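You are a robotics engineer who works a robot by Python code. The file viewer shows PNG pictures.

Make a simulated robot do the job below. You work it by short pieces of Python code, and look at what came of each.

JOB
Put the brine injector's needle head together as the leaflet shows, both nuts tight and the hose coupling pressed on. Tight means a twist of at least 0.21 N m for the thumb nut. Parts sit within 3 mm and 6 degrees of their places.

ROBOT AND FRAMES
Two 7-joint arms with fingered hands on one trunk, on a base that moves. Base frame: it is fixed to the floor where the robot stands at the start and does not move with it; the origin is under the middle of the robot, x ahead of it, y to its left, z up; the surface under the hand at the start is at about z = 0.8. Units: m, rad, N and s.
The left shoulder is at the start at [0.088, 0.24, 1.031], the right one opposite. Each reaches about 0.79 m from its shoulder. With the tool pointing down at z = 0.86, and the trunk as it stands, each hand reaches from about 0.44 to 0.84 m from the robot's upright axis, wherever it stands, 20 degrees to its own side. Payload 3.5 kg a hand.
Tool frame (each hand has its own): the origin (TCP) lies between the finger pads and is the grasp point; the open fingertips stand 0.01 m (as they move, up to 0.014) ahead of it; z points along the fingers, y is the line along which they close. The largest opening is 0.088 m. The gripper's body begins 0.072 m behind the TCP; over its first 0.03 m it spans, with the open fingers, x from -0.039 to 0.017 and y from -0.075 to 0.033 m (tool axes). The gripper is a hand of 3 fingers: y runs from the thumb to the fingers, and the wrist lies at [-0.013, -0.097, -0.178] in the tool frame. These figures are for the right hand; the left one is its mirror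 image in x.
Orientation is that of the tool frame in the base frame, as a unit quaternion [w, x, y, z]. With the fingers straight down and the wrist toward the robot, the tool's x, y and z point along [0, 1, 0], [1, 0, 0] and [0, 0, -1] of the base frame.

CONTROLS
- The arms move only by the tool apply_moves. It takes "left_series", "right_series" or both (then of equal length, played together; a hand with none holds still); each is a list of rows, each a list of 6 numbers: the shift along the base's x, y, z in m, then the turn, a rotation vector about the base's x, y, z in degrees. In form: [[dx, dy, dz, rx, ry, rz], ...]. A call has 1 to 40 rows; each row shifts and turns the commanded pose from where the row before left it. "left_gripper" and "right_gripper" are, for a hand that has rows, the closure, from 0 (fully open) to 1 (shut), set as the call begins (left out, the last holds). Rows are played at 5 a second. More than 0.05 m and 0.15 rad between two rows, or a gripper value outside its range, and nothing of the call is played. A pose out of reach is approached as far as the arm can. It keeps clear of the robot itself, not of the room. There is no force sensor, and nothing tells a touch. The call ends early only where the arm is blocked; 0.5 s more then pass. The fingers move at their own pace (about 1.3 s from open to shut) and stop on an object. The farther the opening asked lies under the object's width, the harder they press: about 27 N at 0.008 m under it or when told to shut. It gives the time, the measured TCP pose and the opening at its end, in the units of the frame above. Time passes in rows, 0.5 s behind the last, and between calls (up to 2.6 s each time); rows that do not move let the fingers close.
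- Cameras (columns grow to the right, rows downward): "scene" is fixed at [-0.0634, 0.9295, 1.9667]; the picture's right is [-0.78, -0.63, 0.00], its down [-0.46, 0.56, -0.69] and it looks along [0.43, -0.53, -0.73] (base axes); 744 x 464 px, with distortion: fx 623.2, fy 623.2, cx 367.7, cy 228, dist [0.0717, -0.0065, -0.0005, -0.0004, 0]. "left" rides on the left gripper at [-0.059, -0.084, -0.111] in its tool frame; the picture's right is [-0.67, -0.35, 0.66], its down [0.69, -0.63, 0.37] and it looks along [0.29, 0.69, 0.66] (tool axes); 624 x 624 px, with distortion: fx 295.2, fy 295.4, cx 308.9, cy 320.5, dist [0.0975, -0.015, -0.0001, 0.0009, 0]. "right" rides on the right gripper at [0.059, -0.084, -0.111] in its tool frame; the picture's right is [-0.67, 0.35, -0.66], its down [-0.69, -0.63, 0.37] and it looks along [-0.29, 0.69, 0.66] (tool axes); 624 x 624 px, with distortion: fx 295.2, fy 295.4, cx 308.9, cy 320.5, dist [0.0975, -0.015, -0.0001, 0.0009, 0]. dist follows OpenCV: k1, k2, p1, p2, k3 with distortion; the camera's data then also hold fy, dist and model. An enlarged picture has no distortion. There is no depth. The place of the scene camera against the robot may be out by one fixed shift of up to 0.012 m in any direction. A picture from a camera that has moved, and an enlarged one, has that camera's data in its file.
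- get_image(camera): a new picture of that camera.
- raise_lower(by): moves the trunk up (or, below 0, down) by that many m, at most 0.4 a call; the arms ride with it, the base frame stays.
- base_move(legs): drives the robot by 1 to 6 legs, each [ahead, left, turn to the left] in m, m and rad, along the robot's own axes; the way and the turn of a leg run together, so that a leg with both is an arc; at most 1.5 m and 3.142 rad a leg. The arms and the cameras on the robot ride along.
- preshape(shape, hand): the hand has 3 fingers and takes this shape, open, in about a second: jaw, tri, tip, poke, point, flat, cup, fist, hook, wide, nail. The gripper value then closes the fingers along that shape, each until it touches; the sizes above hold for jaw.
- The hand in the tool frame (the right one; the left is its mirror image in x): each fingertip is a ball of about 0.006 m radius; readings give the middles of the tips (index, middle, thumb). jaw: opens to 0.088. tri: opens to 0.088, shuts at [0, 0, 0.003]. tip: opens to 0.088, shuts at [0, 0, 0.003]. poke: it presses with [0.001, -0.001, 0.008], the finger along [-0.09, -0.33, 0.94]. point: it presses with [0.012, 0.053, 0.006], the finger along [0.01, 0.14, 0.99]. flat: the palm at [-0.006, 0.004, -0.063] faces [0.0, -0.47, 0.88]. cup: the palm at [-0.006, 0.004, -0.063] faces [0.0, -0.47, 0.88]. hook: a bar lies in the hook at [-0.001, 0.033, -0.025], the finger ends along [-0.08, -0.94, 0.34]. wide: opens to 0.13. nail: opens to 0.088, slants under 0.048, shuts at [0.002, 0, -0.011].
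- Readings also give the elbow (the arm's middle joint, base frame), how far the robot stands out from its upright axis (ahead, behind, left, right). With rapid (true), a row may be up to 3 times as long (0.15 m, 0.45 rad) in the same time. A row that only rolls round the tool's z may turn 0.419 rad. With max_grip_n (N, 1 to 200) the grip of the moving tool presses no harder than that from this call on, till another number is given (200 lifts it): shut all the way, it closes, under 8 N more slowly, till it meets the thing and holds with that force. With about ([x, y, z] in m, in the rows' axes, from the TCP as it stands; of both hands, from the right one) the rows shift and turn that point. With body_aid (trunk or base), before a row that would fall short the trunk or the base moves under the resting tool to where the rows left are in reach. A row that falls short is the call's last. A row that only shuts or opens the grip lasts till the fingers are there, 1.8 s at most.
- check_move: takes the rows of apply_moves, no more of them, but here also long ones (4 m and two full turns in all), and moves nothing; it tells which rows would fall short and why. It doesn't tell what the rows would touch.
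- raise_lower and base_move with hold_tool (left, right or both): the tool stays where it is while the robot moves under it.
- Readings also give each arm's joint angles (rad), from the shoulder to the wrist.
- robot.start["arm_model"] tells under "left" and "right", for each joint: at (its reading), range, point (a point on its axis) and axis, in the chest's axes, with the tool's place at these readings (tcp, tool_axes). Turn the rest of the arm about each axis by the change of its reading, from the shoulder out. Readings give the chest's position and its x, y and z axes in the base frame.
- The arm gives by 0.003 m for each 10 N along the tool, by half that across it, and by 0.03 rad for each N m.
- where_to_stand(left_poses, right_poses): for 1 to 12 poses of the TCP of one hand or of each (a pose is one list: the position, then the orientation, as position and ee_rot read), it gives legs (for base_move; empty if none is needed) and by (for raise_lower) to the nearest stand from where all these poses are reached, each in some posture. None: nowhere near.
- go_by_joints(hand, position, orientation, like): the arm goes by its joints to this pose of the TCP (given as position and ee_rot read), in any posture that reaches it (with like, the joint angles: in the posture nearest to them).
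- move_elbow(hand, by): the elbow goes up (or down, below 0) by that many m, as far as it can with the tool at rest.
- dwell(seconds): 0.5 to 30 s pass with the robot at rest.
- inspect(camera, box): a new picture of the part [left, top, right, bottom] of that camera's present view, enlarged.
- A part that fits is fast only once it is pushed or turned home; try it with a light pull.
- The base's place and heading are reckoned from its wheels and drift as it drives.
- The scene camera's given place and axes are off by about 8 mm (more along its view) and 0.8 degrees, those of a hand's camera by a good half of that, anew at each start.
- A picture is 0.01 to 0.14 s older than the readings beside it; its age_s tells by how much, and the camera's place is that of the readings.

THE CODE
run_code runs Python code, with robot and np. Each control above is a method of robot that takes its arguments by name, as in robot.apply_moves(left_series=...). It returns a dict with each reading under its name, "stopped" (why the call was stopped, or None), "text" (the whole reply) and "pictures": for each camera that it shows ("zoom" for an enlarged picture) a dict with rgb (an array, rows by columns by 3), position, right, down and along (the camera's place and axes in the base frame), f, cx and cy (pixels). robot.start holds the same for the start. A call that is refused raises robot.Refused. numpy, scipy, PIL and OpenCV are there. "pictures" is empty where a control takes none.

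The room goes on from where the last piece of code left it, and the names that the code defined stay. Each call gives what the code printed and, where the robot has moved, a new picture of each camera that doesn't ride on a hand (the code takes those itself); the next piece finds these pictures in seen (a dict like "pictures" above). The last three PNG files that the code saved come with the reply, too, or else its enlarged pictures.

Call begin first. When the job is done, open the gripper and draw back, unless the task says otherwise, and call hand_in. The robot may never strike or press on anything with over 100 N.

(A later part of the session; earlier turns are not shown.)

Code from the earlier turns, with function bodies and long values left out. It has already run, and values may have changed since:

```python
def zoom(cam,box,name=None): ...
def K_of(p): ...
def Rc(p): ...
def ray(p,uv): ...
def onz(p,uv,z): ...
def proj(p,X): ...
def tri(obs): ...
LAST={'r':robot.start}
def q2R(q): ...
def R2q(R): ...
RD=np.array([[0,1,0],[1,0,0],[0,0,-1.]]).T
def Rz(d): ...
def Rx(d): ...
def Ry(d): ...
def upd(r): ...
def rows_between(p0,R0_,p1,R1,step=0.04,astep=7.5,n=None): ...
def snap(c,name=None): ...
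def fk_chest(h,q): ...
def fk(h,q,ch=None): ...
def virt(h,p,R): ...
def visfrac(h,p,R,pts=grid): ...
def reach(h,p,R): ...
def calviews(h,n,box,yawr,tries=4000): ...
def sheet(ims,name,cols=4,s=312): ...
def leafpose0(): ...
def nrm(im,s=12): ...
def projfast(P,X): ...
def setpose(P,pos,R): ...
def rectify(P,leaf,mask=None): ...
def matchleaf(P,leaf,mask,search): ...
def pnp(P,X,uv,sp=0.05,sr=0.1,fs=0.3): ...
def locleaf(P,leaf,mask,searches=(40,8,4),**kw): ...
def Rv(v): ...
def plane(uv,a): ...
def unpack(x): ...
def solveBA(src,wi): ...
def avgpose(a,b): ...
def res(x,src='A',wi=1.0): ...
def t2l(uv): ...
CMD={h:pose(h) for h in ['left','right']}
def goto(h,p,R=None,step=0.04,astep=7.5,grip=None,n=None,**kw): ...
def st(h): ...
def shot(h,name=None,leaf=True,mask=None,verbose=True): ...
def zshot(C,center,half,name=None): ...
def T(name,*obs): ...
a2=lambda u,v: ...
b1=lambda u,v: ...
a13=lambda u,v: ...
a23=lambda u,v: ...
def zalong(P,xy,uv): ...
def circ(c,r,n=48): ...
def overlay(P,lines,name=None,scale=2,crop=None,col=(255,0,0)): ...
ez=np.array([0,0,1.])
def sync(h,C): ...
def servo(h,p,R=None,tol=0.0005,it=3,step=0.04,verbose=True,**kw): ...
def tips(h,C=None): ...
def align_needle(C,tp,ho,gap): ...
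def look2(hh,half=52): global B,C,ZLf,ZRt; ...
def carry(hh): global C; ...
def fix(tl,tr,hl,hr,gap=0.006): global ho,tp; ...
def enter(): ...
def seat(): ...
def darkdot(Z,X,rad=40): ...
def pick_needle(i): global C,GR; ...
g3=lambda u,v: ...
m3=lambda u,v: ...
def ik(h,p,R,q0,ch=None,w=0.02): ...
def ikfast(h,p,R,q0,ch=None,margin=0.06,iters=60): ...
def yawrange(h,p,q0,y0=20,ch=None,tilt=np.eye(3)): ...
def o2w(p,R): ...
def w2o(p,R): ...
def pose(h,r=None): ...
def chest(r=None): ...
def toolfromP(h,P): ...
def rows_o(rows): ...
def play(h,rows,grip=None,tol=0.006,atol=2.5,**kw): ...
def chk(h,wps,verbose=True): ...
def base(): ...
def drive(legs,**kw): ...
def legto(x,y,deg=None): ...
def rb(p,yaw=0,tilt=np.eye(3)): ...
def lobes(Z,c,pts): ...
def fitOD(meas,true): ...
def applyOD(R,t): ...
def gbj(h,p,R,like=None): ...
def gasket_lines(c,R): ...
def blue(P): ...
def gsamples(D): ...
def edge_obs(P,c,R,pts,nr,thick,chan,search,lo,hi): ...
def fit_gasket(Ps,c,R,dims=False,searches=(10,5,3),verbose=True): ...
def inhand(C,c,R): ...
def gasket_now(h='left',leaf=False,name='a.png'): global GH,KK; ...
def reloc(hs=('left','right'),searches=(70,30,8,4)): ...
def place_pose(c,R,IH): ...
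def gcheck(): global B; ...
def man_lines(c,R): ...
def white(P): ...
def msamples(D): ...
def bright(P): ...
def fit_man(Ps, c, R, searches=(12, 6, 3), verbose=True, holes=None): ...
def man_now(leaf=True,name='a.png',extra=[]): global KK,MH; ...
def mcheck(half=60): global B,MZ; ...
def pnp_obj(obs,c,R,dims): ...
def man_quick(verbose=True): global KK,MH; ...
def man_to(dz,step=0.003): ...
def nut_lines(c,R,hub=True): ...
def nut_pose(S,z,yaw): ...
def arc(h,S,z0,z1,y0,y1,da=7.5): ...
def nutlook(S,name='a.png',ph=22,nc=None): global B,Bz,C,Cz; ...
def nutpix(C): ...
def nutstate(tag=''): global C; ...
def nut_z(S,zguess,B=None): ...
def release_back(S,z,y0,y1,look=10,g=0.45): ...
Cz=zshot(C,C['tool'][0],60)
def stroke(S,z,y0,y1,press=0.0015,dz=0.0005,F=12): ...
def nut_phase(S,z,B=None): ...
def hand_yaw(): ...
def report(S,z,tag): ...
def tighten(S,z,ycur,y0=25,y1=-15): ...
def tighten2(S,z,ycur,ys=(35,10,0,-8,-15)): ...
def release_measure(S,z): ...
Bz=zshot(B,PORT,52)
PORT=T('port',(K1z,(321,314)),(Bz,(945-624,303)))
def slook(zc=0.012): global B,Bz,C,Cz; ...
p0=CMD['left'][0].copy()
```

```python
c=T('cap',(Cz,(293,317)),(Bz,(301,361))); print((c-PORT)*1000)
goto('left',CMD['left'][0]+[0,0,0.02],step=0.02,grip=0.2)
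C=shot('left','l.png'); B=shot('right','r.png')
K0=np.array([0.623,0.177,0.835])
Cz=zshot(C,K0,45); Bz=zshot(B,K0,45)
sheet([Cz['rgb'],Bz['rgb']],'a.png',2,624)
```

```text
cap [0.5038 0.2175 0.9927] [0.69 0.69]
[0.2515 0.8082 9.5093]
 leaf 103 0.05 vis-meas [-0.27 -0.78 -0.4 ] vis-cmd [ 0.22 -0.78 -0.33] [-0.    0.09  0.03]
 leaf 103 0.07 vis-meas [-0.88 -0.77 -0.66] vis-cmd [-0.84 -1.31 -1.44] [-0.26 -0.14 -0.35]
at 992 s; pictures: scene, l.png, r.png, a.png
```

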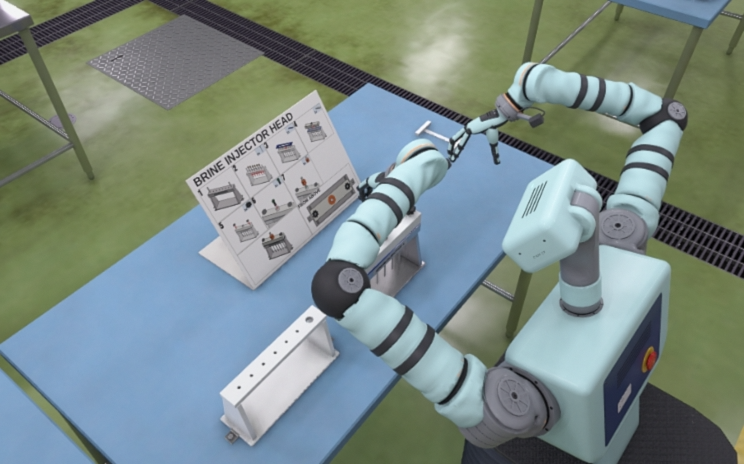

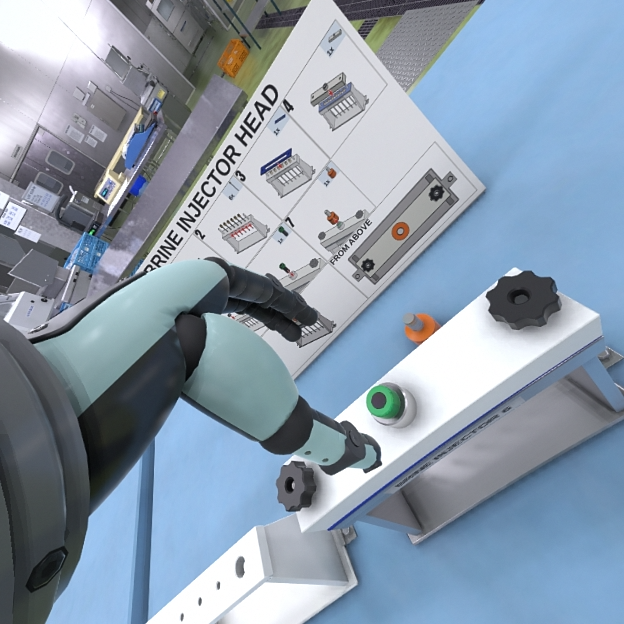

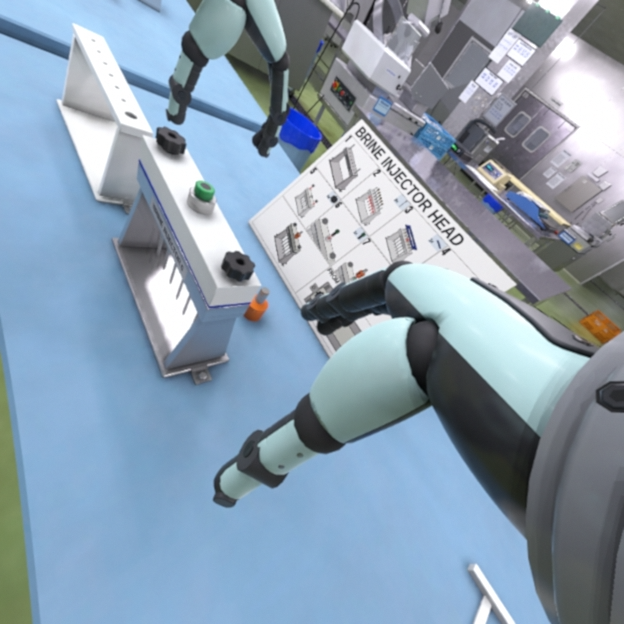

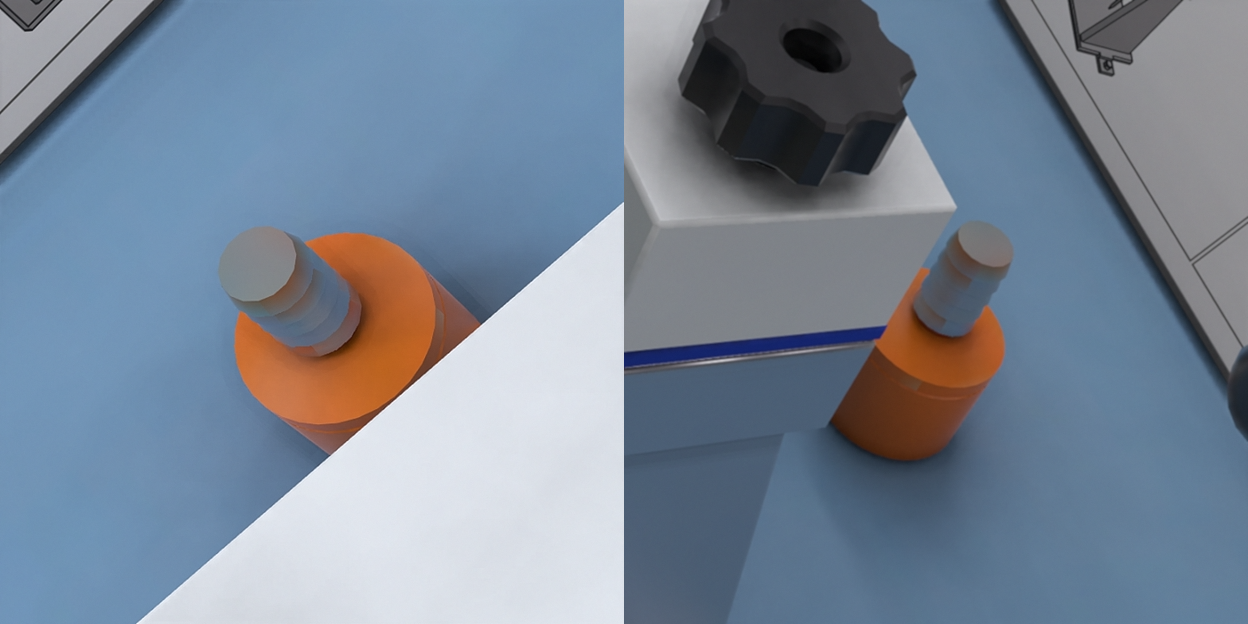

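```python
n=T('nip',(Cz,(258,264)),(Bz,(361,244)))
for zt in (0.830,0.833,0.836): print(zt,onz(Cz,(335,327),zt))
K=n.copy()
L=[circ(n,0.006),circ([n[0],n[1],0.833],0.018),circ([n[0],n[1],0.80],0.018)]
sheet([overlay(Cz,L,scale=1),overlay(Bz,L,scale=1)],'a.png',2,624)
Z1=zshot(C,(345,225),40); Z2=zshot(C,(400,228),62)
sheet([Z1['rgb'],Z2['rgb']],'b.png',2,624)
```

```text
nip [0.6243 0.1775 0.8595] [0.65 0.65]
0.83 [0.6224 0.1772 0.83  ]
0.833 [0.6206 0.177  0.833 ]
0.836 [0.6188 0.1769 0.836 ]
at 992 s; pictures: a.png, b.png
```

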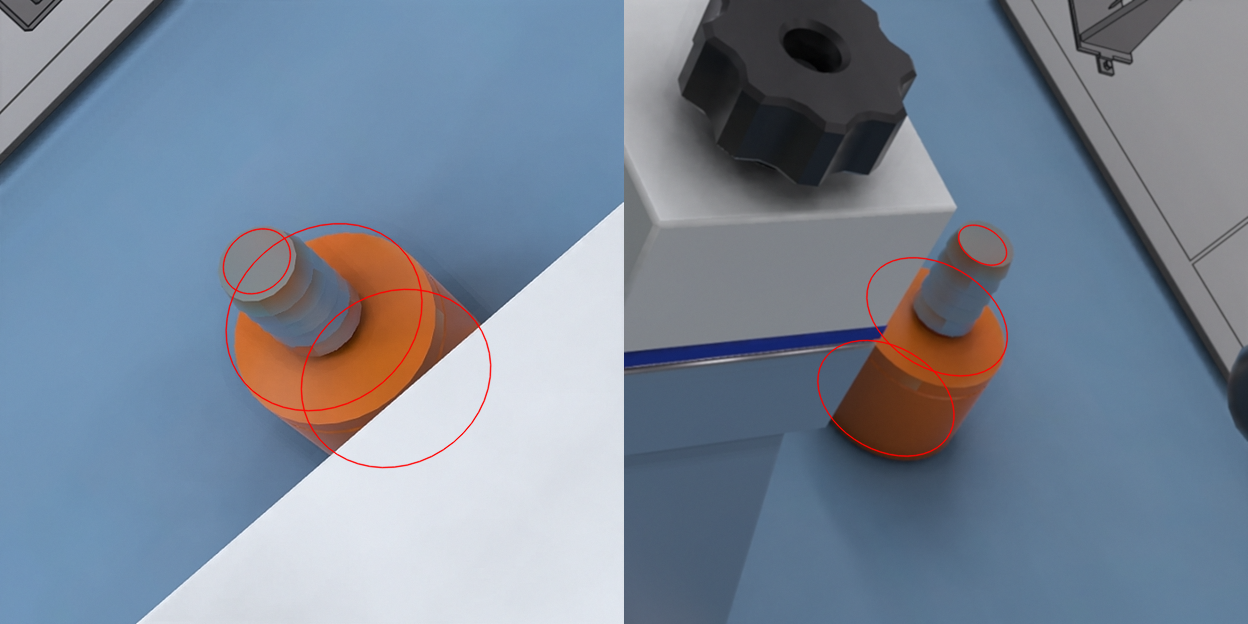

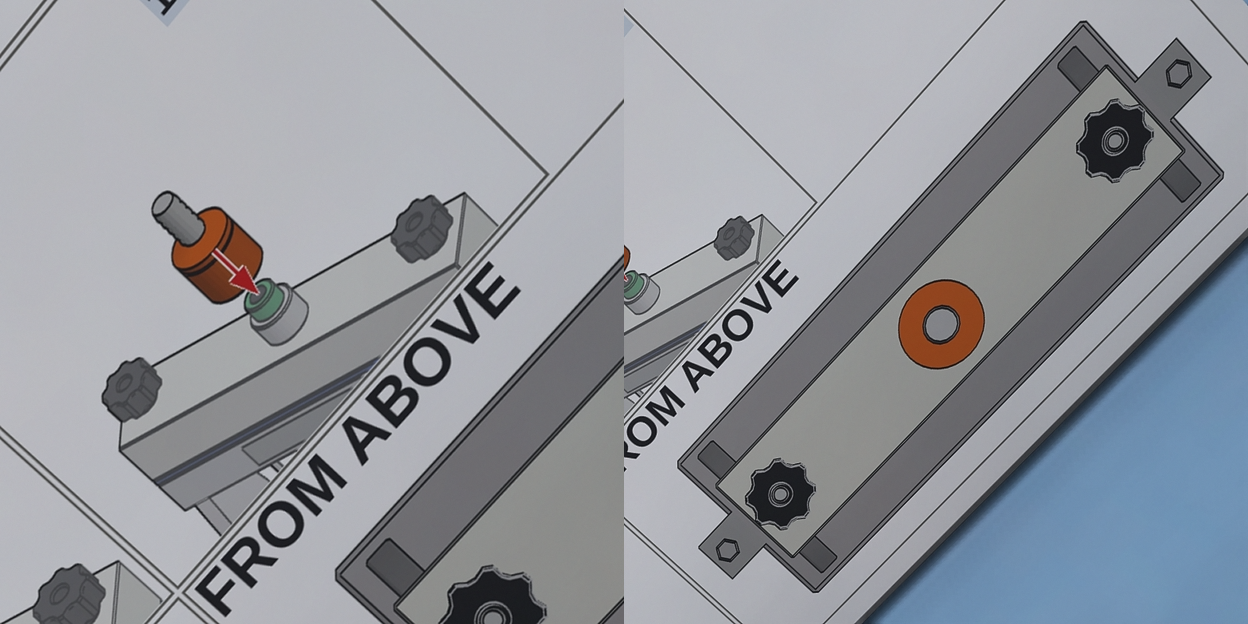

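```python
K=np.array([0.6242,0.1775,0.8275])
L=[circ(K+0.032*ez,0.0068),circ(K,0.019),circ(K-0.029*ez,0.019)]
sheet([overlay(Cz,L,scale=1),overlay(Bz,L,scale=1)],'a.png',2,624)
for yaw in (80,90,100,110):
    R=Rz(yaw)@RD
    print(yaw); print(chk('right',[((0.60,0.05,1.06),R),((K[0],K[1],1.03),R),((K[0],K[1],0.90),R),((K[0],K[1],0.818),R)]))
print({k:v for k,v in LAST['r'].items() if 'elbow' in k or 'chest' in k})
```

```text
80
every row is in reach
right fingertips at the last pose, as now bent (base frame): [[0.664, 0.211, 0.816], [0.677, 0.209, 0.816], [0.647, 0.115, 0.817]]
True
90
every row is in reach
right fingertips at the last pose, as now bent (base frame): [[0.655, 0.211, 0.816], [0.669, 0.211, 0.816], [0.655, 0.113, 0.817]]
True
100
every row is in reach
right fingertips at the last pose, as now bent (base frame): [[0.647, 0.21, 0.815], [0.66, 0.213, 0.816], [0.664, 0.113, 0.817]]
True
110
right hand would fall short: row 3, 4, 5 (row 3: joint 5 at its end (1 is at the shoulder); short by 0.02 m and 0.14 rad; another posture of the arm reaches the last pose; with body_aid the robot looks for a place from which the rows are in reach)
right fingertips at the last pose, as now bent (base frame): [[0.639, 0.207, 0.816], [0.652, 0.212, 0.816], [0.672, 0.115, 0.817]]
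False
{'left_elbow': [0.4075, 0.5097, 1.2071], 'right_elbow': [0.1548, -0.2785, 1.1418], 'chest position': [0.0723, 0.2446, 1.041], 'chest axes': [[0.9571, -0.0653, -0.2824], [0.0685, 0.9977, 0.0013], [0.2816, -0.0206, 0.9593]]}
at 992 s; pictures: scene, a.png
```

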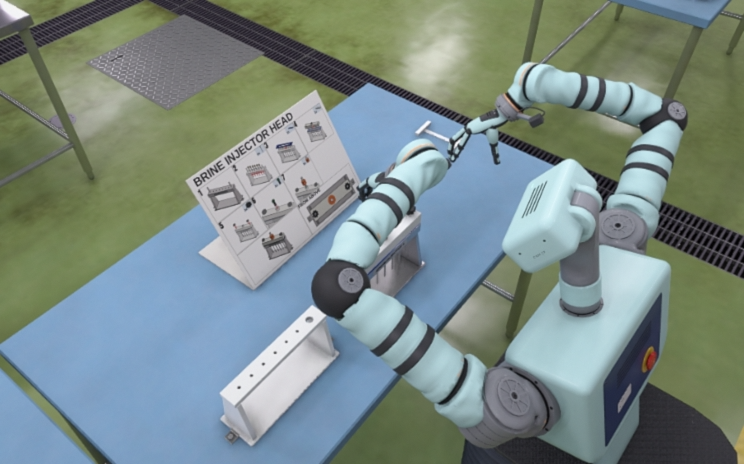

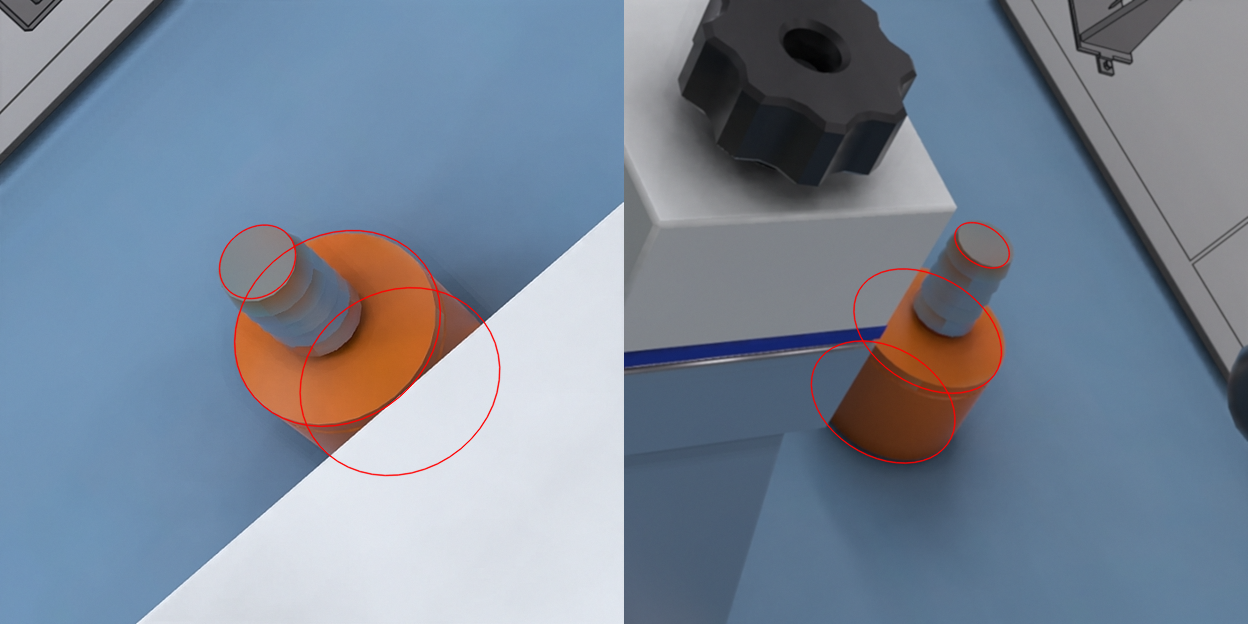

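```python
RO=Rz(-75)@RD
ok=chk('left',[((0.56,0.44,1.06),RO)])
if ok: goto('left',(0.56,0.44,1.06),RO,grip=0.0)
RG=Rz(95)@RD
goto('right',(0.60,0.06,1.07),RG,grip=0.2)
goto('right',(K[0],K[1],1.03),RG)
goto('right',(K[0],K[1],0.94),RG,step=0.025)
C=shot('left','l.png'); B=shot('right','r.png'); st('right'); print(LAST['r']['right_elbow'])
```

```text
every row is in reach
left fingertips at the last pose, as now bent (base frame): [[0.614, 0.387, 1.056], [0.628, 0.39, 1.056], [0.606, 0.469, 1.056]]
right p [0.6253 0.1795 0.9413] rv [-0.01  0.18 94.8 ] meas-cmd mm [1.1 2.  1.3] [-0.12  0.11 -0.2 ] w 0.0695 q [1.738, 0.552, -0.78, 0.838, 2.354, -1.876, -0.396]
[0.412, -0.0438, 1.0441]
at 1003 s; pictures: scene, l.png, r.png
```

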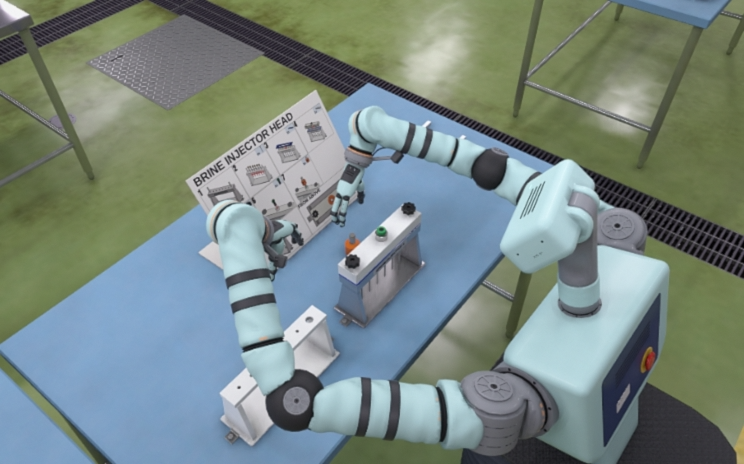

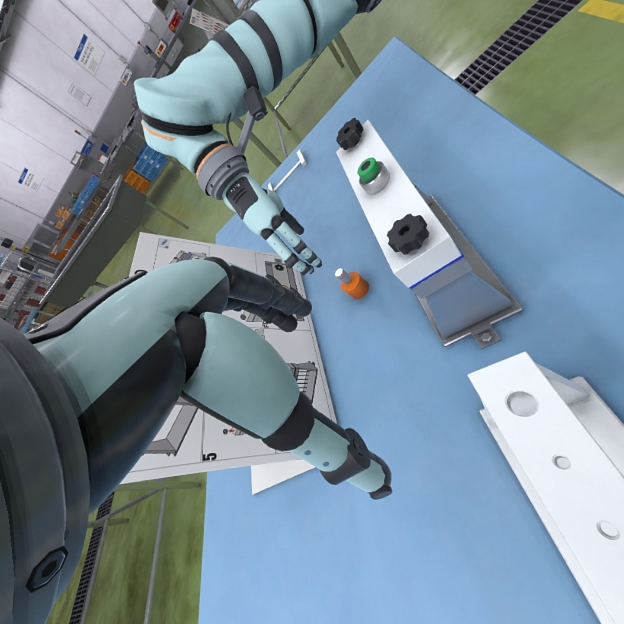

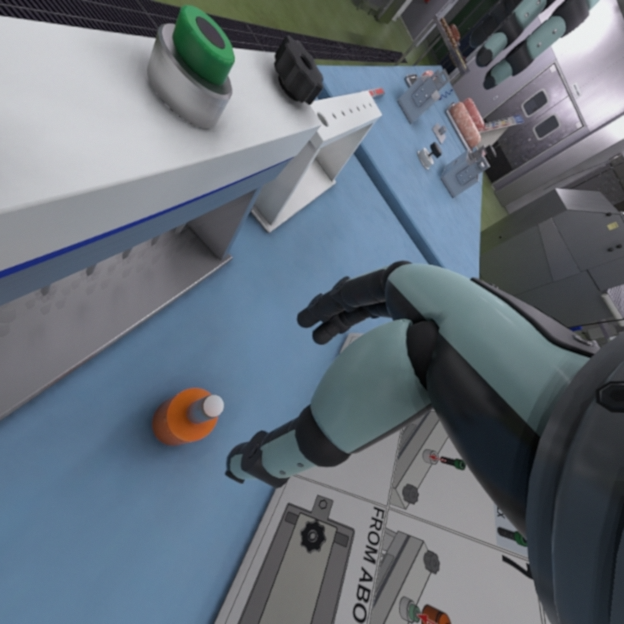

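```python
r=upd(robot.move_elbow(hand='right',by=0.08)); print(r['text'][:600])
def w(p):
    return p
st('right'); print(LAST['r']['right_elbow'])
```

```text
time_s: 1005.9
left_position: [0.6138, 0.4284, 1.0578]
left_ee_rot: [0.0, 0.995, 0.095, -0.001]
left_width: 0.0806
left_shape: tri
left_fingertips: [[-0.0076, 0.0487, 0.0014], [0.0067, 0.0503, 0.003], [0.0001, -0.0494, 0.0009]]
left_joint angles: [1.717, 1.168, -0.735, 1.335, 2.616, -1.955, 0.031]
left_elbow: [0.3896, 0.6517, 1.0915]
right_position: [0.66, 0.1636, 0.941]
right_ee_rot: [0.0, -0.005, 1.0, -0.001]
right_width: 0.0695
right_shape: tri
right_fingertips: [[0.0068, 0.0409, 0.0027], [-0.0069, 0.0417, 0.0027], [0.0004, -0.0415, 0.0023]]
right_joint angles: [1.998, 0.677, -1.501, 0.86, 
right p [0.6258 0.1797 0.941 ] rv [-0.09  0.09 94.68] meas-cmd mm [1.6 2.2 1. ] [-0.11 -0.01 -0.32] w 0.0695 q [1.998, 0.677, -1.501, 0.86, 2.859, -1.532, -0.682]
[0.4049, -0.0514, 1.1088]
at 1006 s; pictures: scene
```

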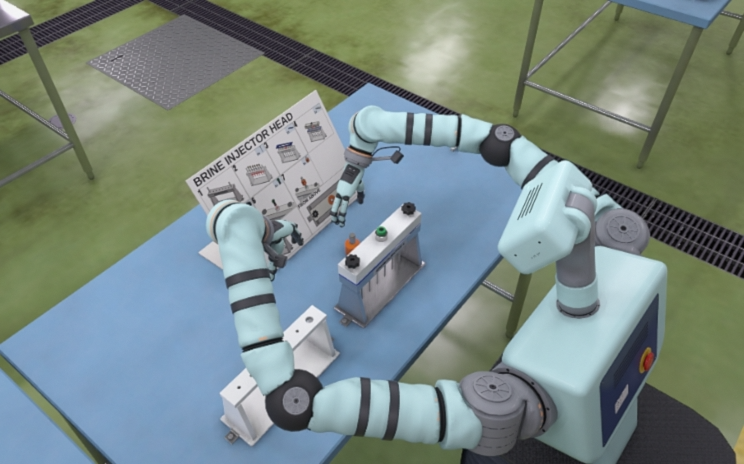

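```python
goto('right',(K[0],K[1],0.872),RG,step=0.02)
C=shot('left','l.png'); B=shot('right','r.png'); st('right'); print(LAST['r']['right_elbow'],B['loc'],C['loc'])
Bz=zshot(B,K,70); L=[circ(K+0.032*ez,0.0068),circ(K,0.019),circ(K-0.029*ez,0.019)]
Cz=zshot(C,(0.57,0.12,0.95),110)
sheet([Cz['rgb'],overlay(Bz,L,scale=1)],'a.png',2,624)
```

```text
right p [0.6263 0.1794 0.8729] rv [-0.01  0.18 94.8 ] meas-cmd mm [2.1 1.9 0.9] [-0.12  0.11 -0.2 ] w 0.0695 q [1.772, 0.641, -1.239, 0.904, 2.56, -1.506, -0.66]
[0.4125, -0.0619, 1.0487] False False
at 1011 s; pictures: scene, l.png, r.png, a.png
```

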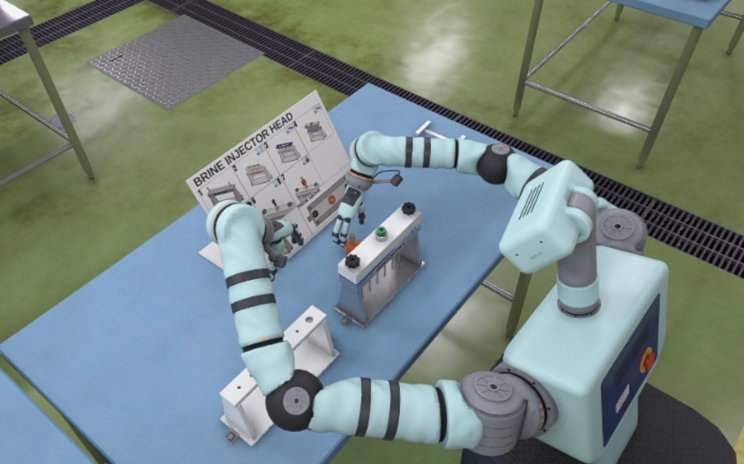

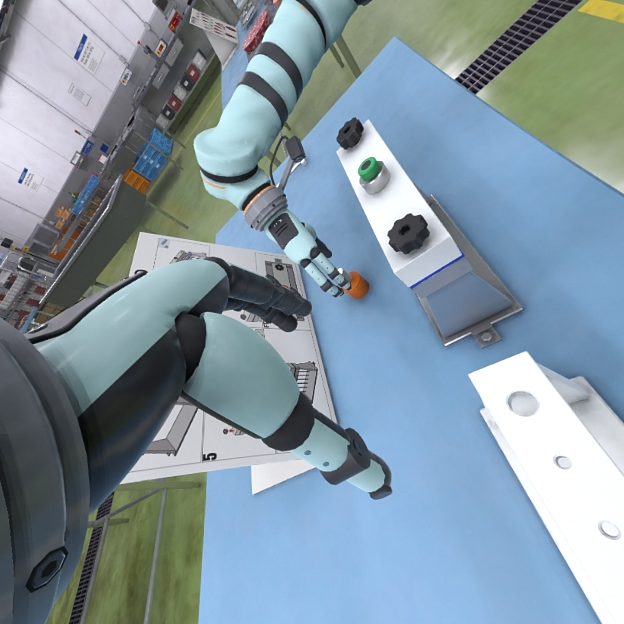

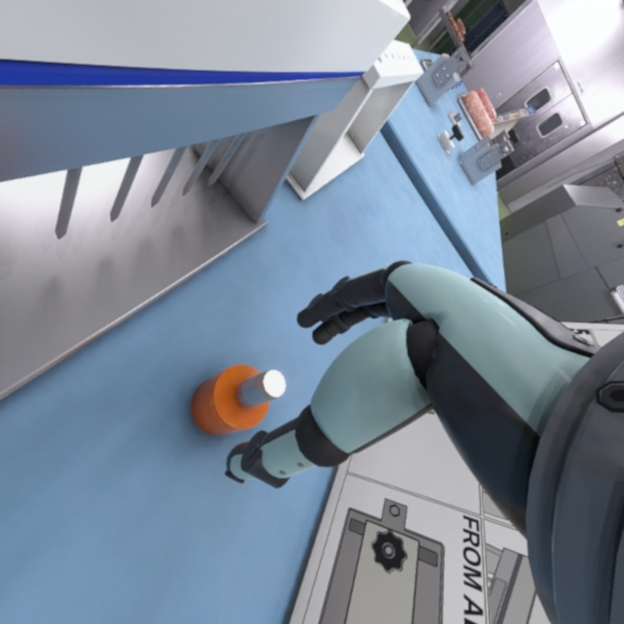

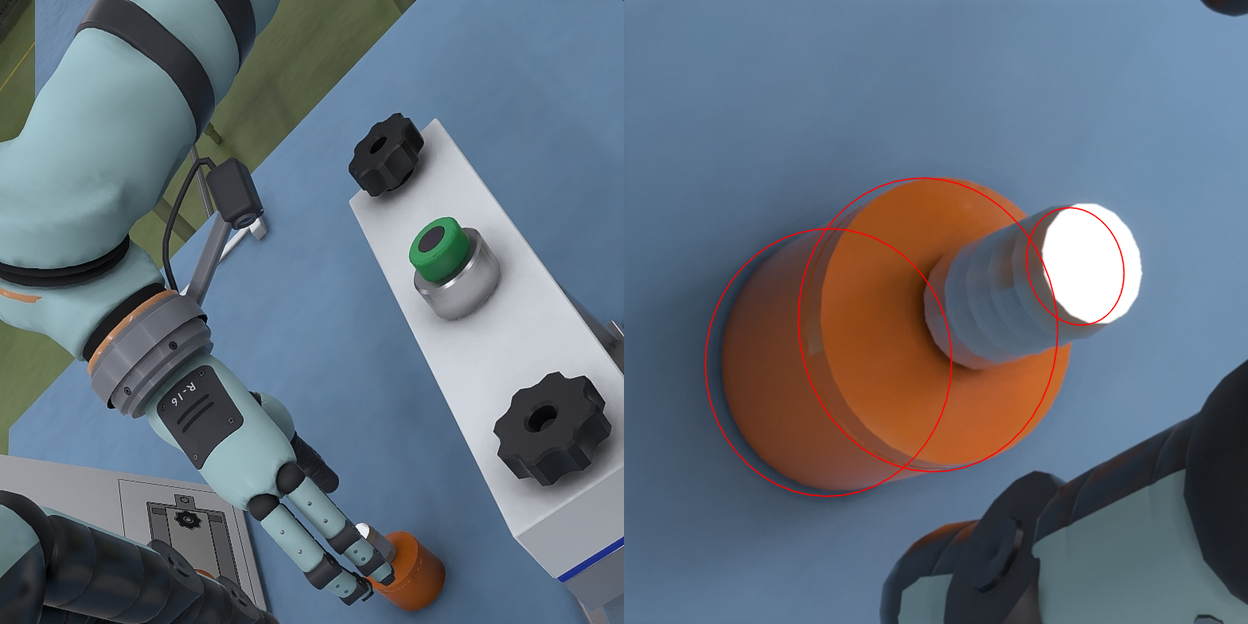

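```python
goto('right',(K[0],K[1],0.845),RG,step=0.01,grip=0.3); print(LAST['r']['right_elbow'])
goto('right',(K[0],K[1],0.8195),RG,step=0.008)
C=shot('left'); B=shot('right'); st('right'); print(LAST['r']['right_elbow'],B['loc'],C['loc'])
Bz=zshot(B,K,110); Cz=zshot(C,(0.57,0.12,0.95),130); C2=zshot(C,K,35)
sheet([Cz['rgb'],Bz['rgb'],C2['rgb']],'a.png',3,520)
```

```text
[0.4109, -0.0615, 1.0294]
right p [0.6249 0.1802 0.8206] rv [ 0.09  0.09 94.8 ] meas-cmd mm [0.7 2.7 1.1] [-0.01  0.11 -0.2 ] w 0.0623 q [1.655, 0.588, -1.166, 0.876, 2.44, -1.466, -0.716]
[0.4091, -0.058, 1.0106] False False
at 1016 s; pictures: scene, a.png
```

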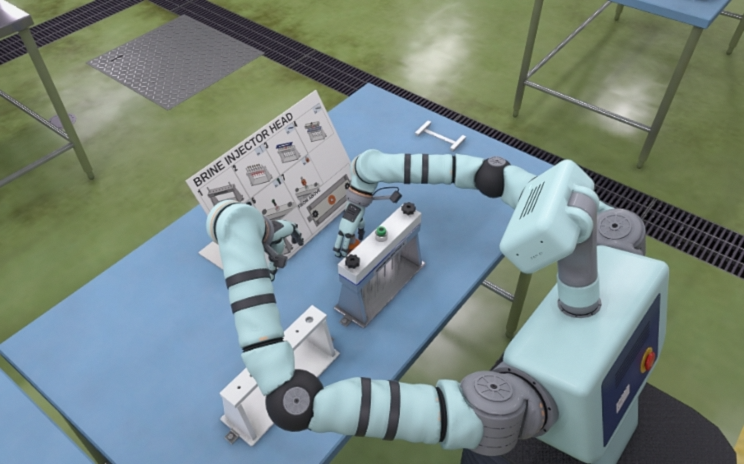

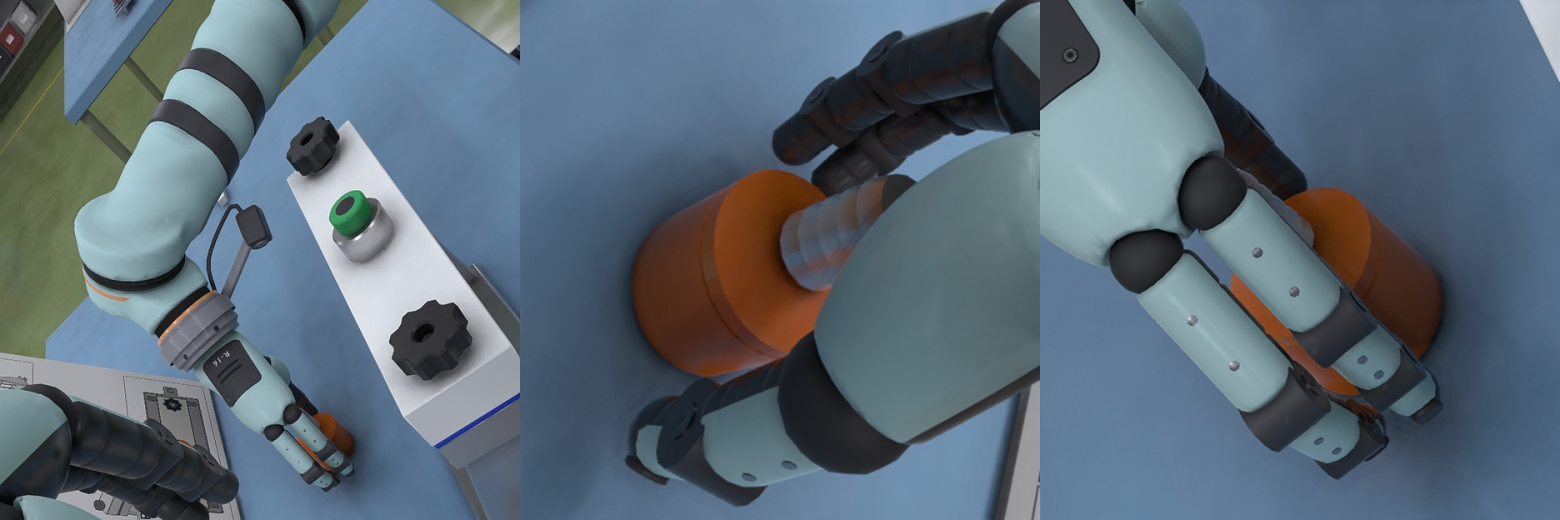

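```python
play('right',[[0]*6]*2,1.0,max_grip_n=15); st('right'); print(LAST['r']['right_fingertips'])
goto('right',(K[0],K[1],0.85),RG,step=0.008)
C=shot('left'); B=shot('right'); st('right'); print(LAST['r']['right_fingertips'])
Bz=zshot(B,K+0.03*ez,110); C2=zshot(C,K+0.03*ez,35)
sheet([Bz['rgb'],C2['rgb']],'a.png',2,624)
```

```text
right p [0.6253 0.1797 0.8207] rv [-0.09  0.09 94.8 ] meas-cmd mm [1.1 2.2 1.2] [-0.11 -0.01 -0.2 ] w 0.0297 q [1.655, 0.588, -1.164, 0.874, 2.44, -1.468, -0.716]
[[0.0071, 0.019, 0.0031], [-0.0079, 0.019, 0.0028], [-0.0002, -0.0239, 0.0031]]
right p [0.6255 0.1808 0.8503] rv [-0.09  0.09 94.8 ] meas-cmd mm [1.3 3.3 0.3] [-0.11 -0.01 -0.2 ] w 0.0288 q [1.696, 0.613, -1.15, 0.895, 2.466, -1.517, -0.66]
[[0.0071, 0.019, 0.0031], [-0.0082, 0.019, 0.0026], [0.0003, -0.0235, 0.0021]]
at 1022 s; pictures: scene, a.png
```

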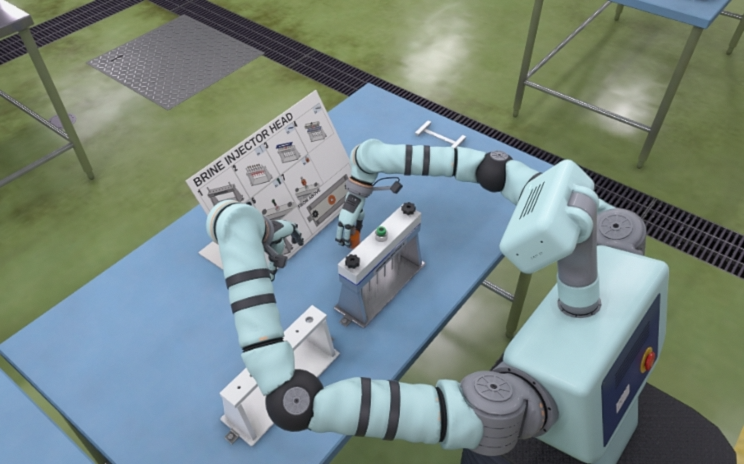

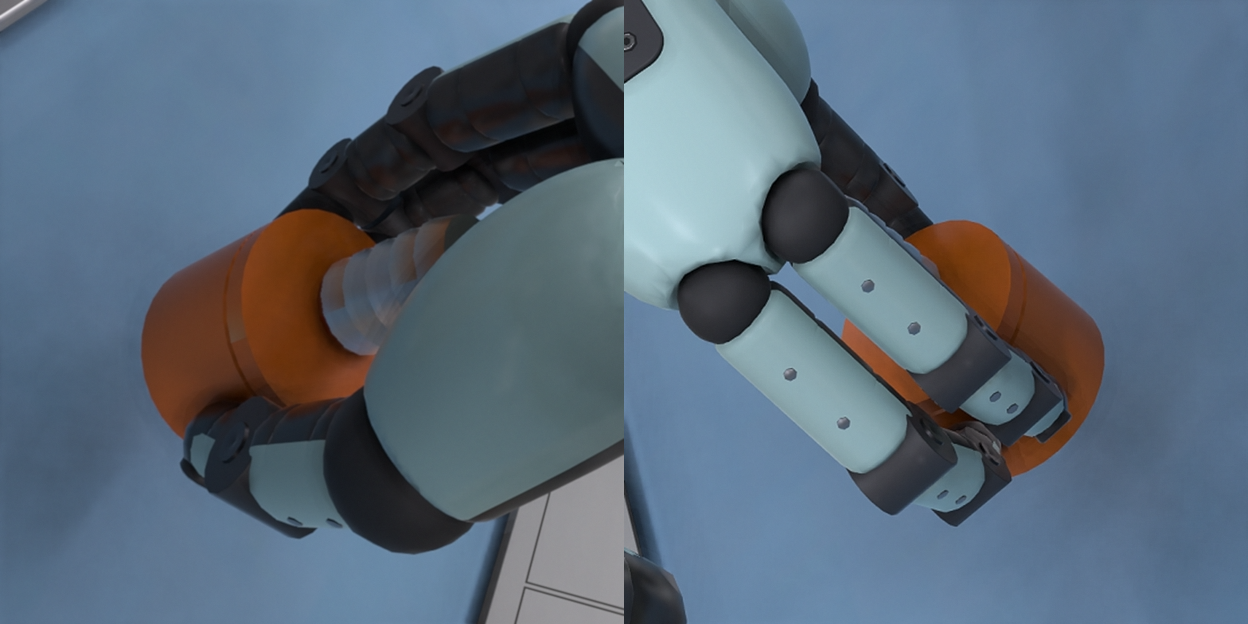

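```python
goto('right',(K[0],K[1],1.05),RG,step=0.02); st('right')
RP=Rz(15)@RD
ok=chk('right',[((0.56,0.19,1.05),Rz(50)@RD),((PORT[0],PORT[1],1.045),RP),((PORT[0],PORT[1],0.975),RP)])
if ok:
    goto('right',(0.56,0.19,1.05),Rz(50)@RD,step=0.02,astep=5)
    goto('right',(PORT[0],PORT[1],1.04),RP,step=0.02,astep=5)
RO=Rz(-38)@Rx(-15)@Ry(-8)@RD
if chk('left',[((0.44,0.42,1.06),RO),((0.42,0.40,1.035),RO)]):
    goto('left',(0.44,0.42,1.06),RO); goto('left',(0.42,0.40,1.035),RO)
C=shot('left','l.png'); B=shot('right','r.png'); st('right')
```

```text
right p [0.6251 0.1778 1.0503] rv [-0.09  0.09 94.8 ] meas-cmd mm [0.9 0.3 0.3] [-0.11 -0.01 -0.2 ] w 0.0283 q [2.025, 0.496, -0.791, 0.513, 2.538, -2.124, -0.318]
every row is in reach
right fingertips at the last pose, as now bent (base frame): [[0.559, 0.221, 0.973], [0.561, 0.208, 0.973], [0.519, 0.207, 0.974]]
every row is in reach
left fingertips at the last pose, as now bent (base frame): [[0.503, 0.361, 1.041], [0.513, 0.371, 1.036], [0.433, 0.43, 1.027]]
 leaf 68 0.05 vis-meas [ 0.54 -0.33  0.24] vis-cmd [-0.36  0.09 -0.82] [-0.01  0.34 -0.08]
 leaf 82 0.06 vis-meas [ 0.1  -0.48 -0.24] vis-cmd [-0.02  1.    0.76] [-0.27 -0.02  0.2 ]
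right p [0.5037 0.2186 1.042 ] rv [-0.24 -0.09 15.31] meas-cmd mm [0.1 1.9 2. ] [-0.23 -0.12  0.31] w 0.0283 q [2.175, 0.876, -1.237, 1.822, 1.96, -1.754, 1.749]
at 1037 s; pictures: scene, l.png, r.png
```

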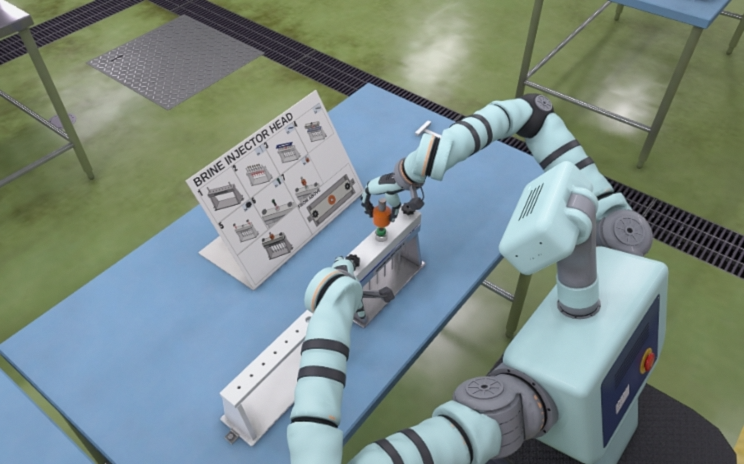

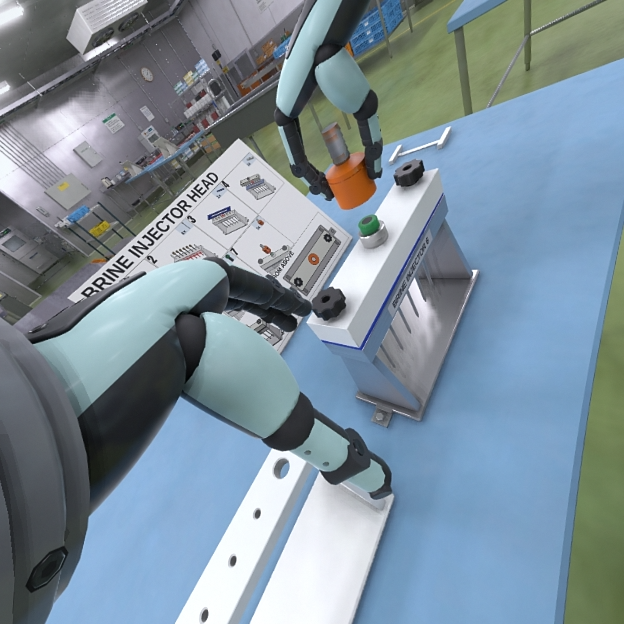

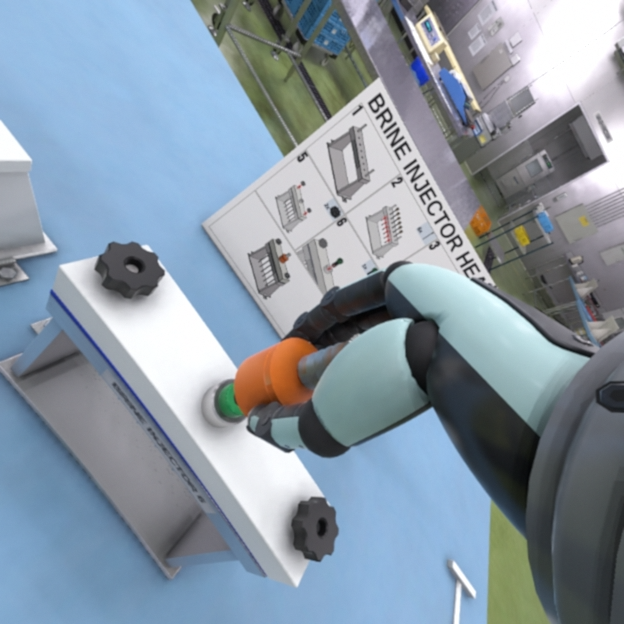

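```python
KH=np.array([0,-0.002,-0.010]); KA=np.array([0,0,-1.0])   # body top centre and up axis in the tool frame
RB=0.0187; HB=0.030
def circ3(c,a,r,n=60):
    a=a/np.linalg.norm(a); u=np.cross(a,[0,1,0.]); u/=np.linalg.norm(u); v=np.cross(a,u)
    t=np.linspace(0,2*np.pi,n); return c+r*(np.cos(t)[:,None]*u+np.sin(t)[:,None]*v)
def kdraw(c,a):
    L=[circ3(c,a,RB),circ3(c-HB*a,a,RB),circ3(c+0.031*a,a,0.0068),circ(PORT,0.014),circ(PORT-0.016*ez,0.014)]
    sheet([Cz['rgb'],Bz['rgb'],overlay(Cz,L,scale=1),overlay(Bz,L,scale=1)],'a.png',2,624)
def klook(zc=0.035,hl=75,hr=90):
    global C,B,Cz,Bz
    C=shot('left',verbose=False); B=shot('right'); Cz=zshot(C,PORT+zc*ez,hl); Bz=zshot(B,PORT+zc*ez,hr)
    pt,Rt=B['tool']; c=pt+Rt@KH; a=Rt@KA; print('bottom-port',((c-HB*a-PORT)*1000).round(1),'axis',np.degrees(a[:2]).round(1))
    kdraw(c,a); return c,a
c,a=klook(0.05)
```

```text
leaf 82 0.06 vis-meas [ 0.09 -0.5  -0.26] vis-cmd [-0.03  0.97  0.74] [-0.28 -0.03  0.21]
bottom-port [-2.   0.3 37.5] axis [-0.   0.3]
at 1040 s; pictures: a.png
```

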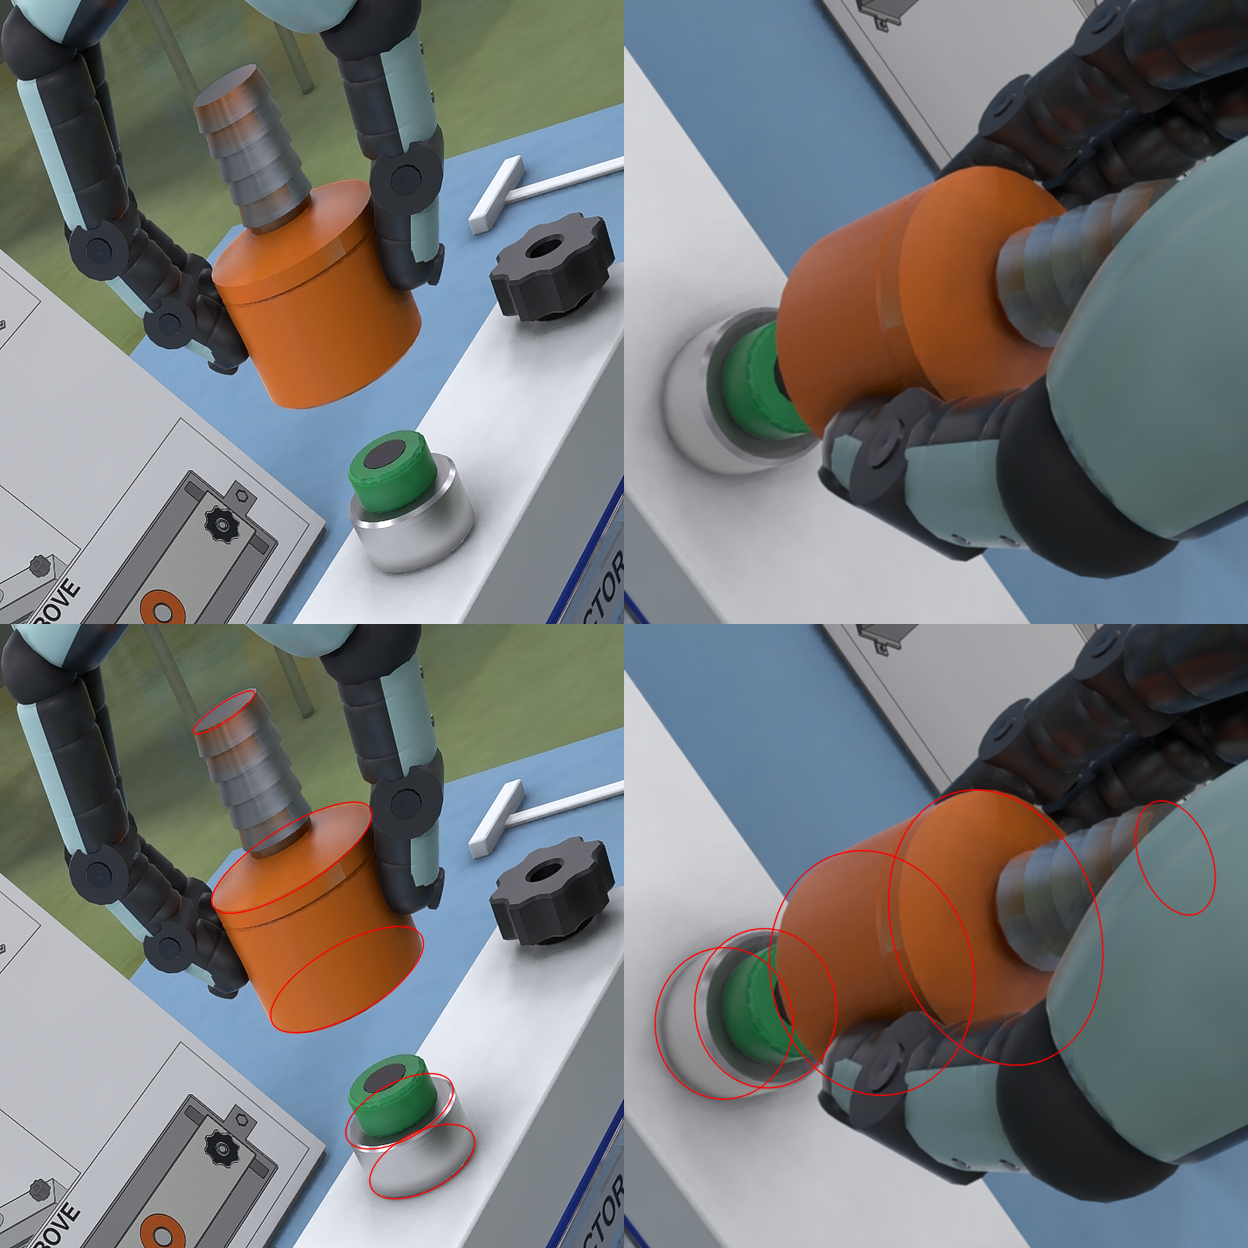

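```python
p0=CMD['right'][0].copy()
goto('right',p0+[0.0017,-0.0003,-0.020],step=0.005)
goto('right',p0+[0.0017,-0.0003,-0.033],step=0.003)
c,a=klook(0.018,60,85); st('right')
```

```text
leaf 89 0.05 vis-meas [-0.78 -0.66 -0.2 ] vis-cmd [-0.45  0.83  0.06] [-0.28 -0.03  0.18]
bottom-port [-0.7 -0.1  3.8] axis [-0.   0.3]
right p [0.5057 0.218  1.0071] rv [-0.24 -0.09 15.31] meas-cmd mm [0.5 1.6 0.1] [-0.23 -0.12  0.31] w 0.0284 q [2.112, 0.874, -1.26, 1.876, 1.871, -1.712, 1.777]
at 1046 s; pictures: scene, a.png
```

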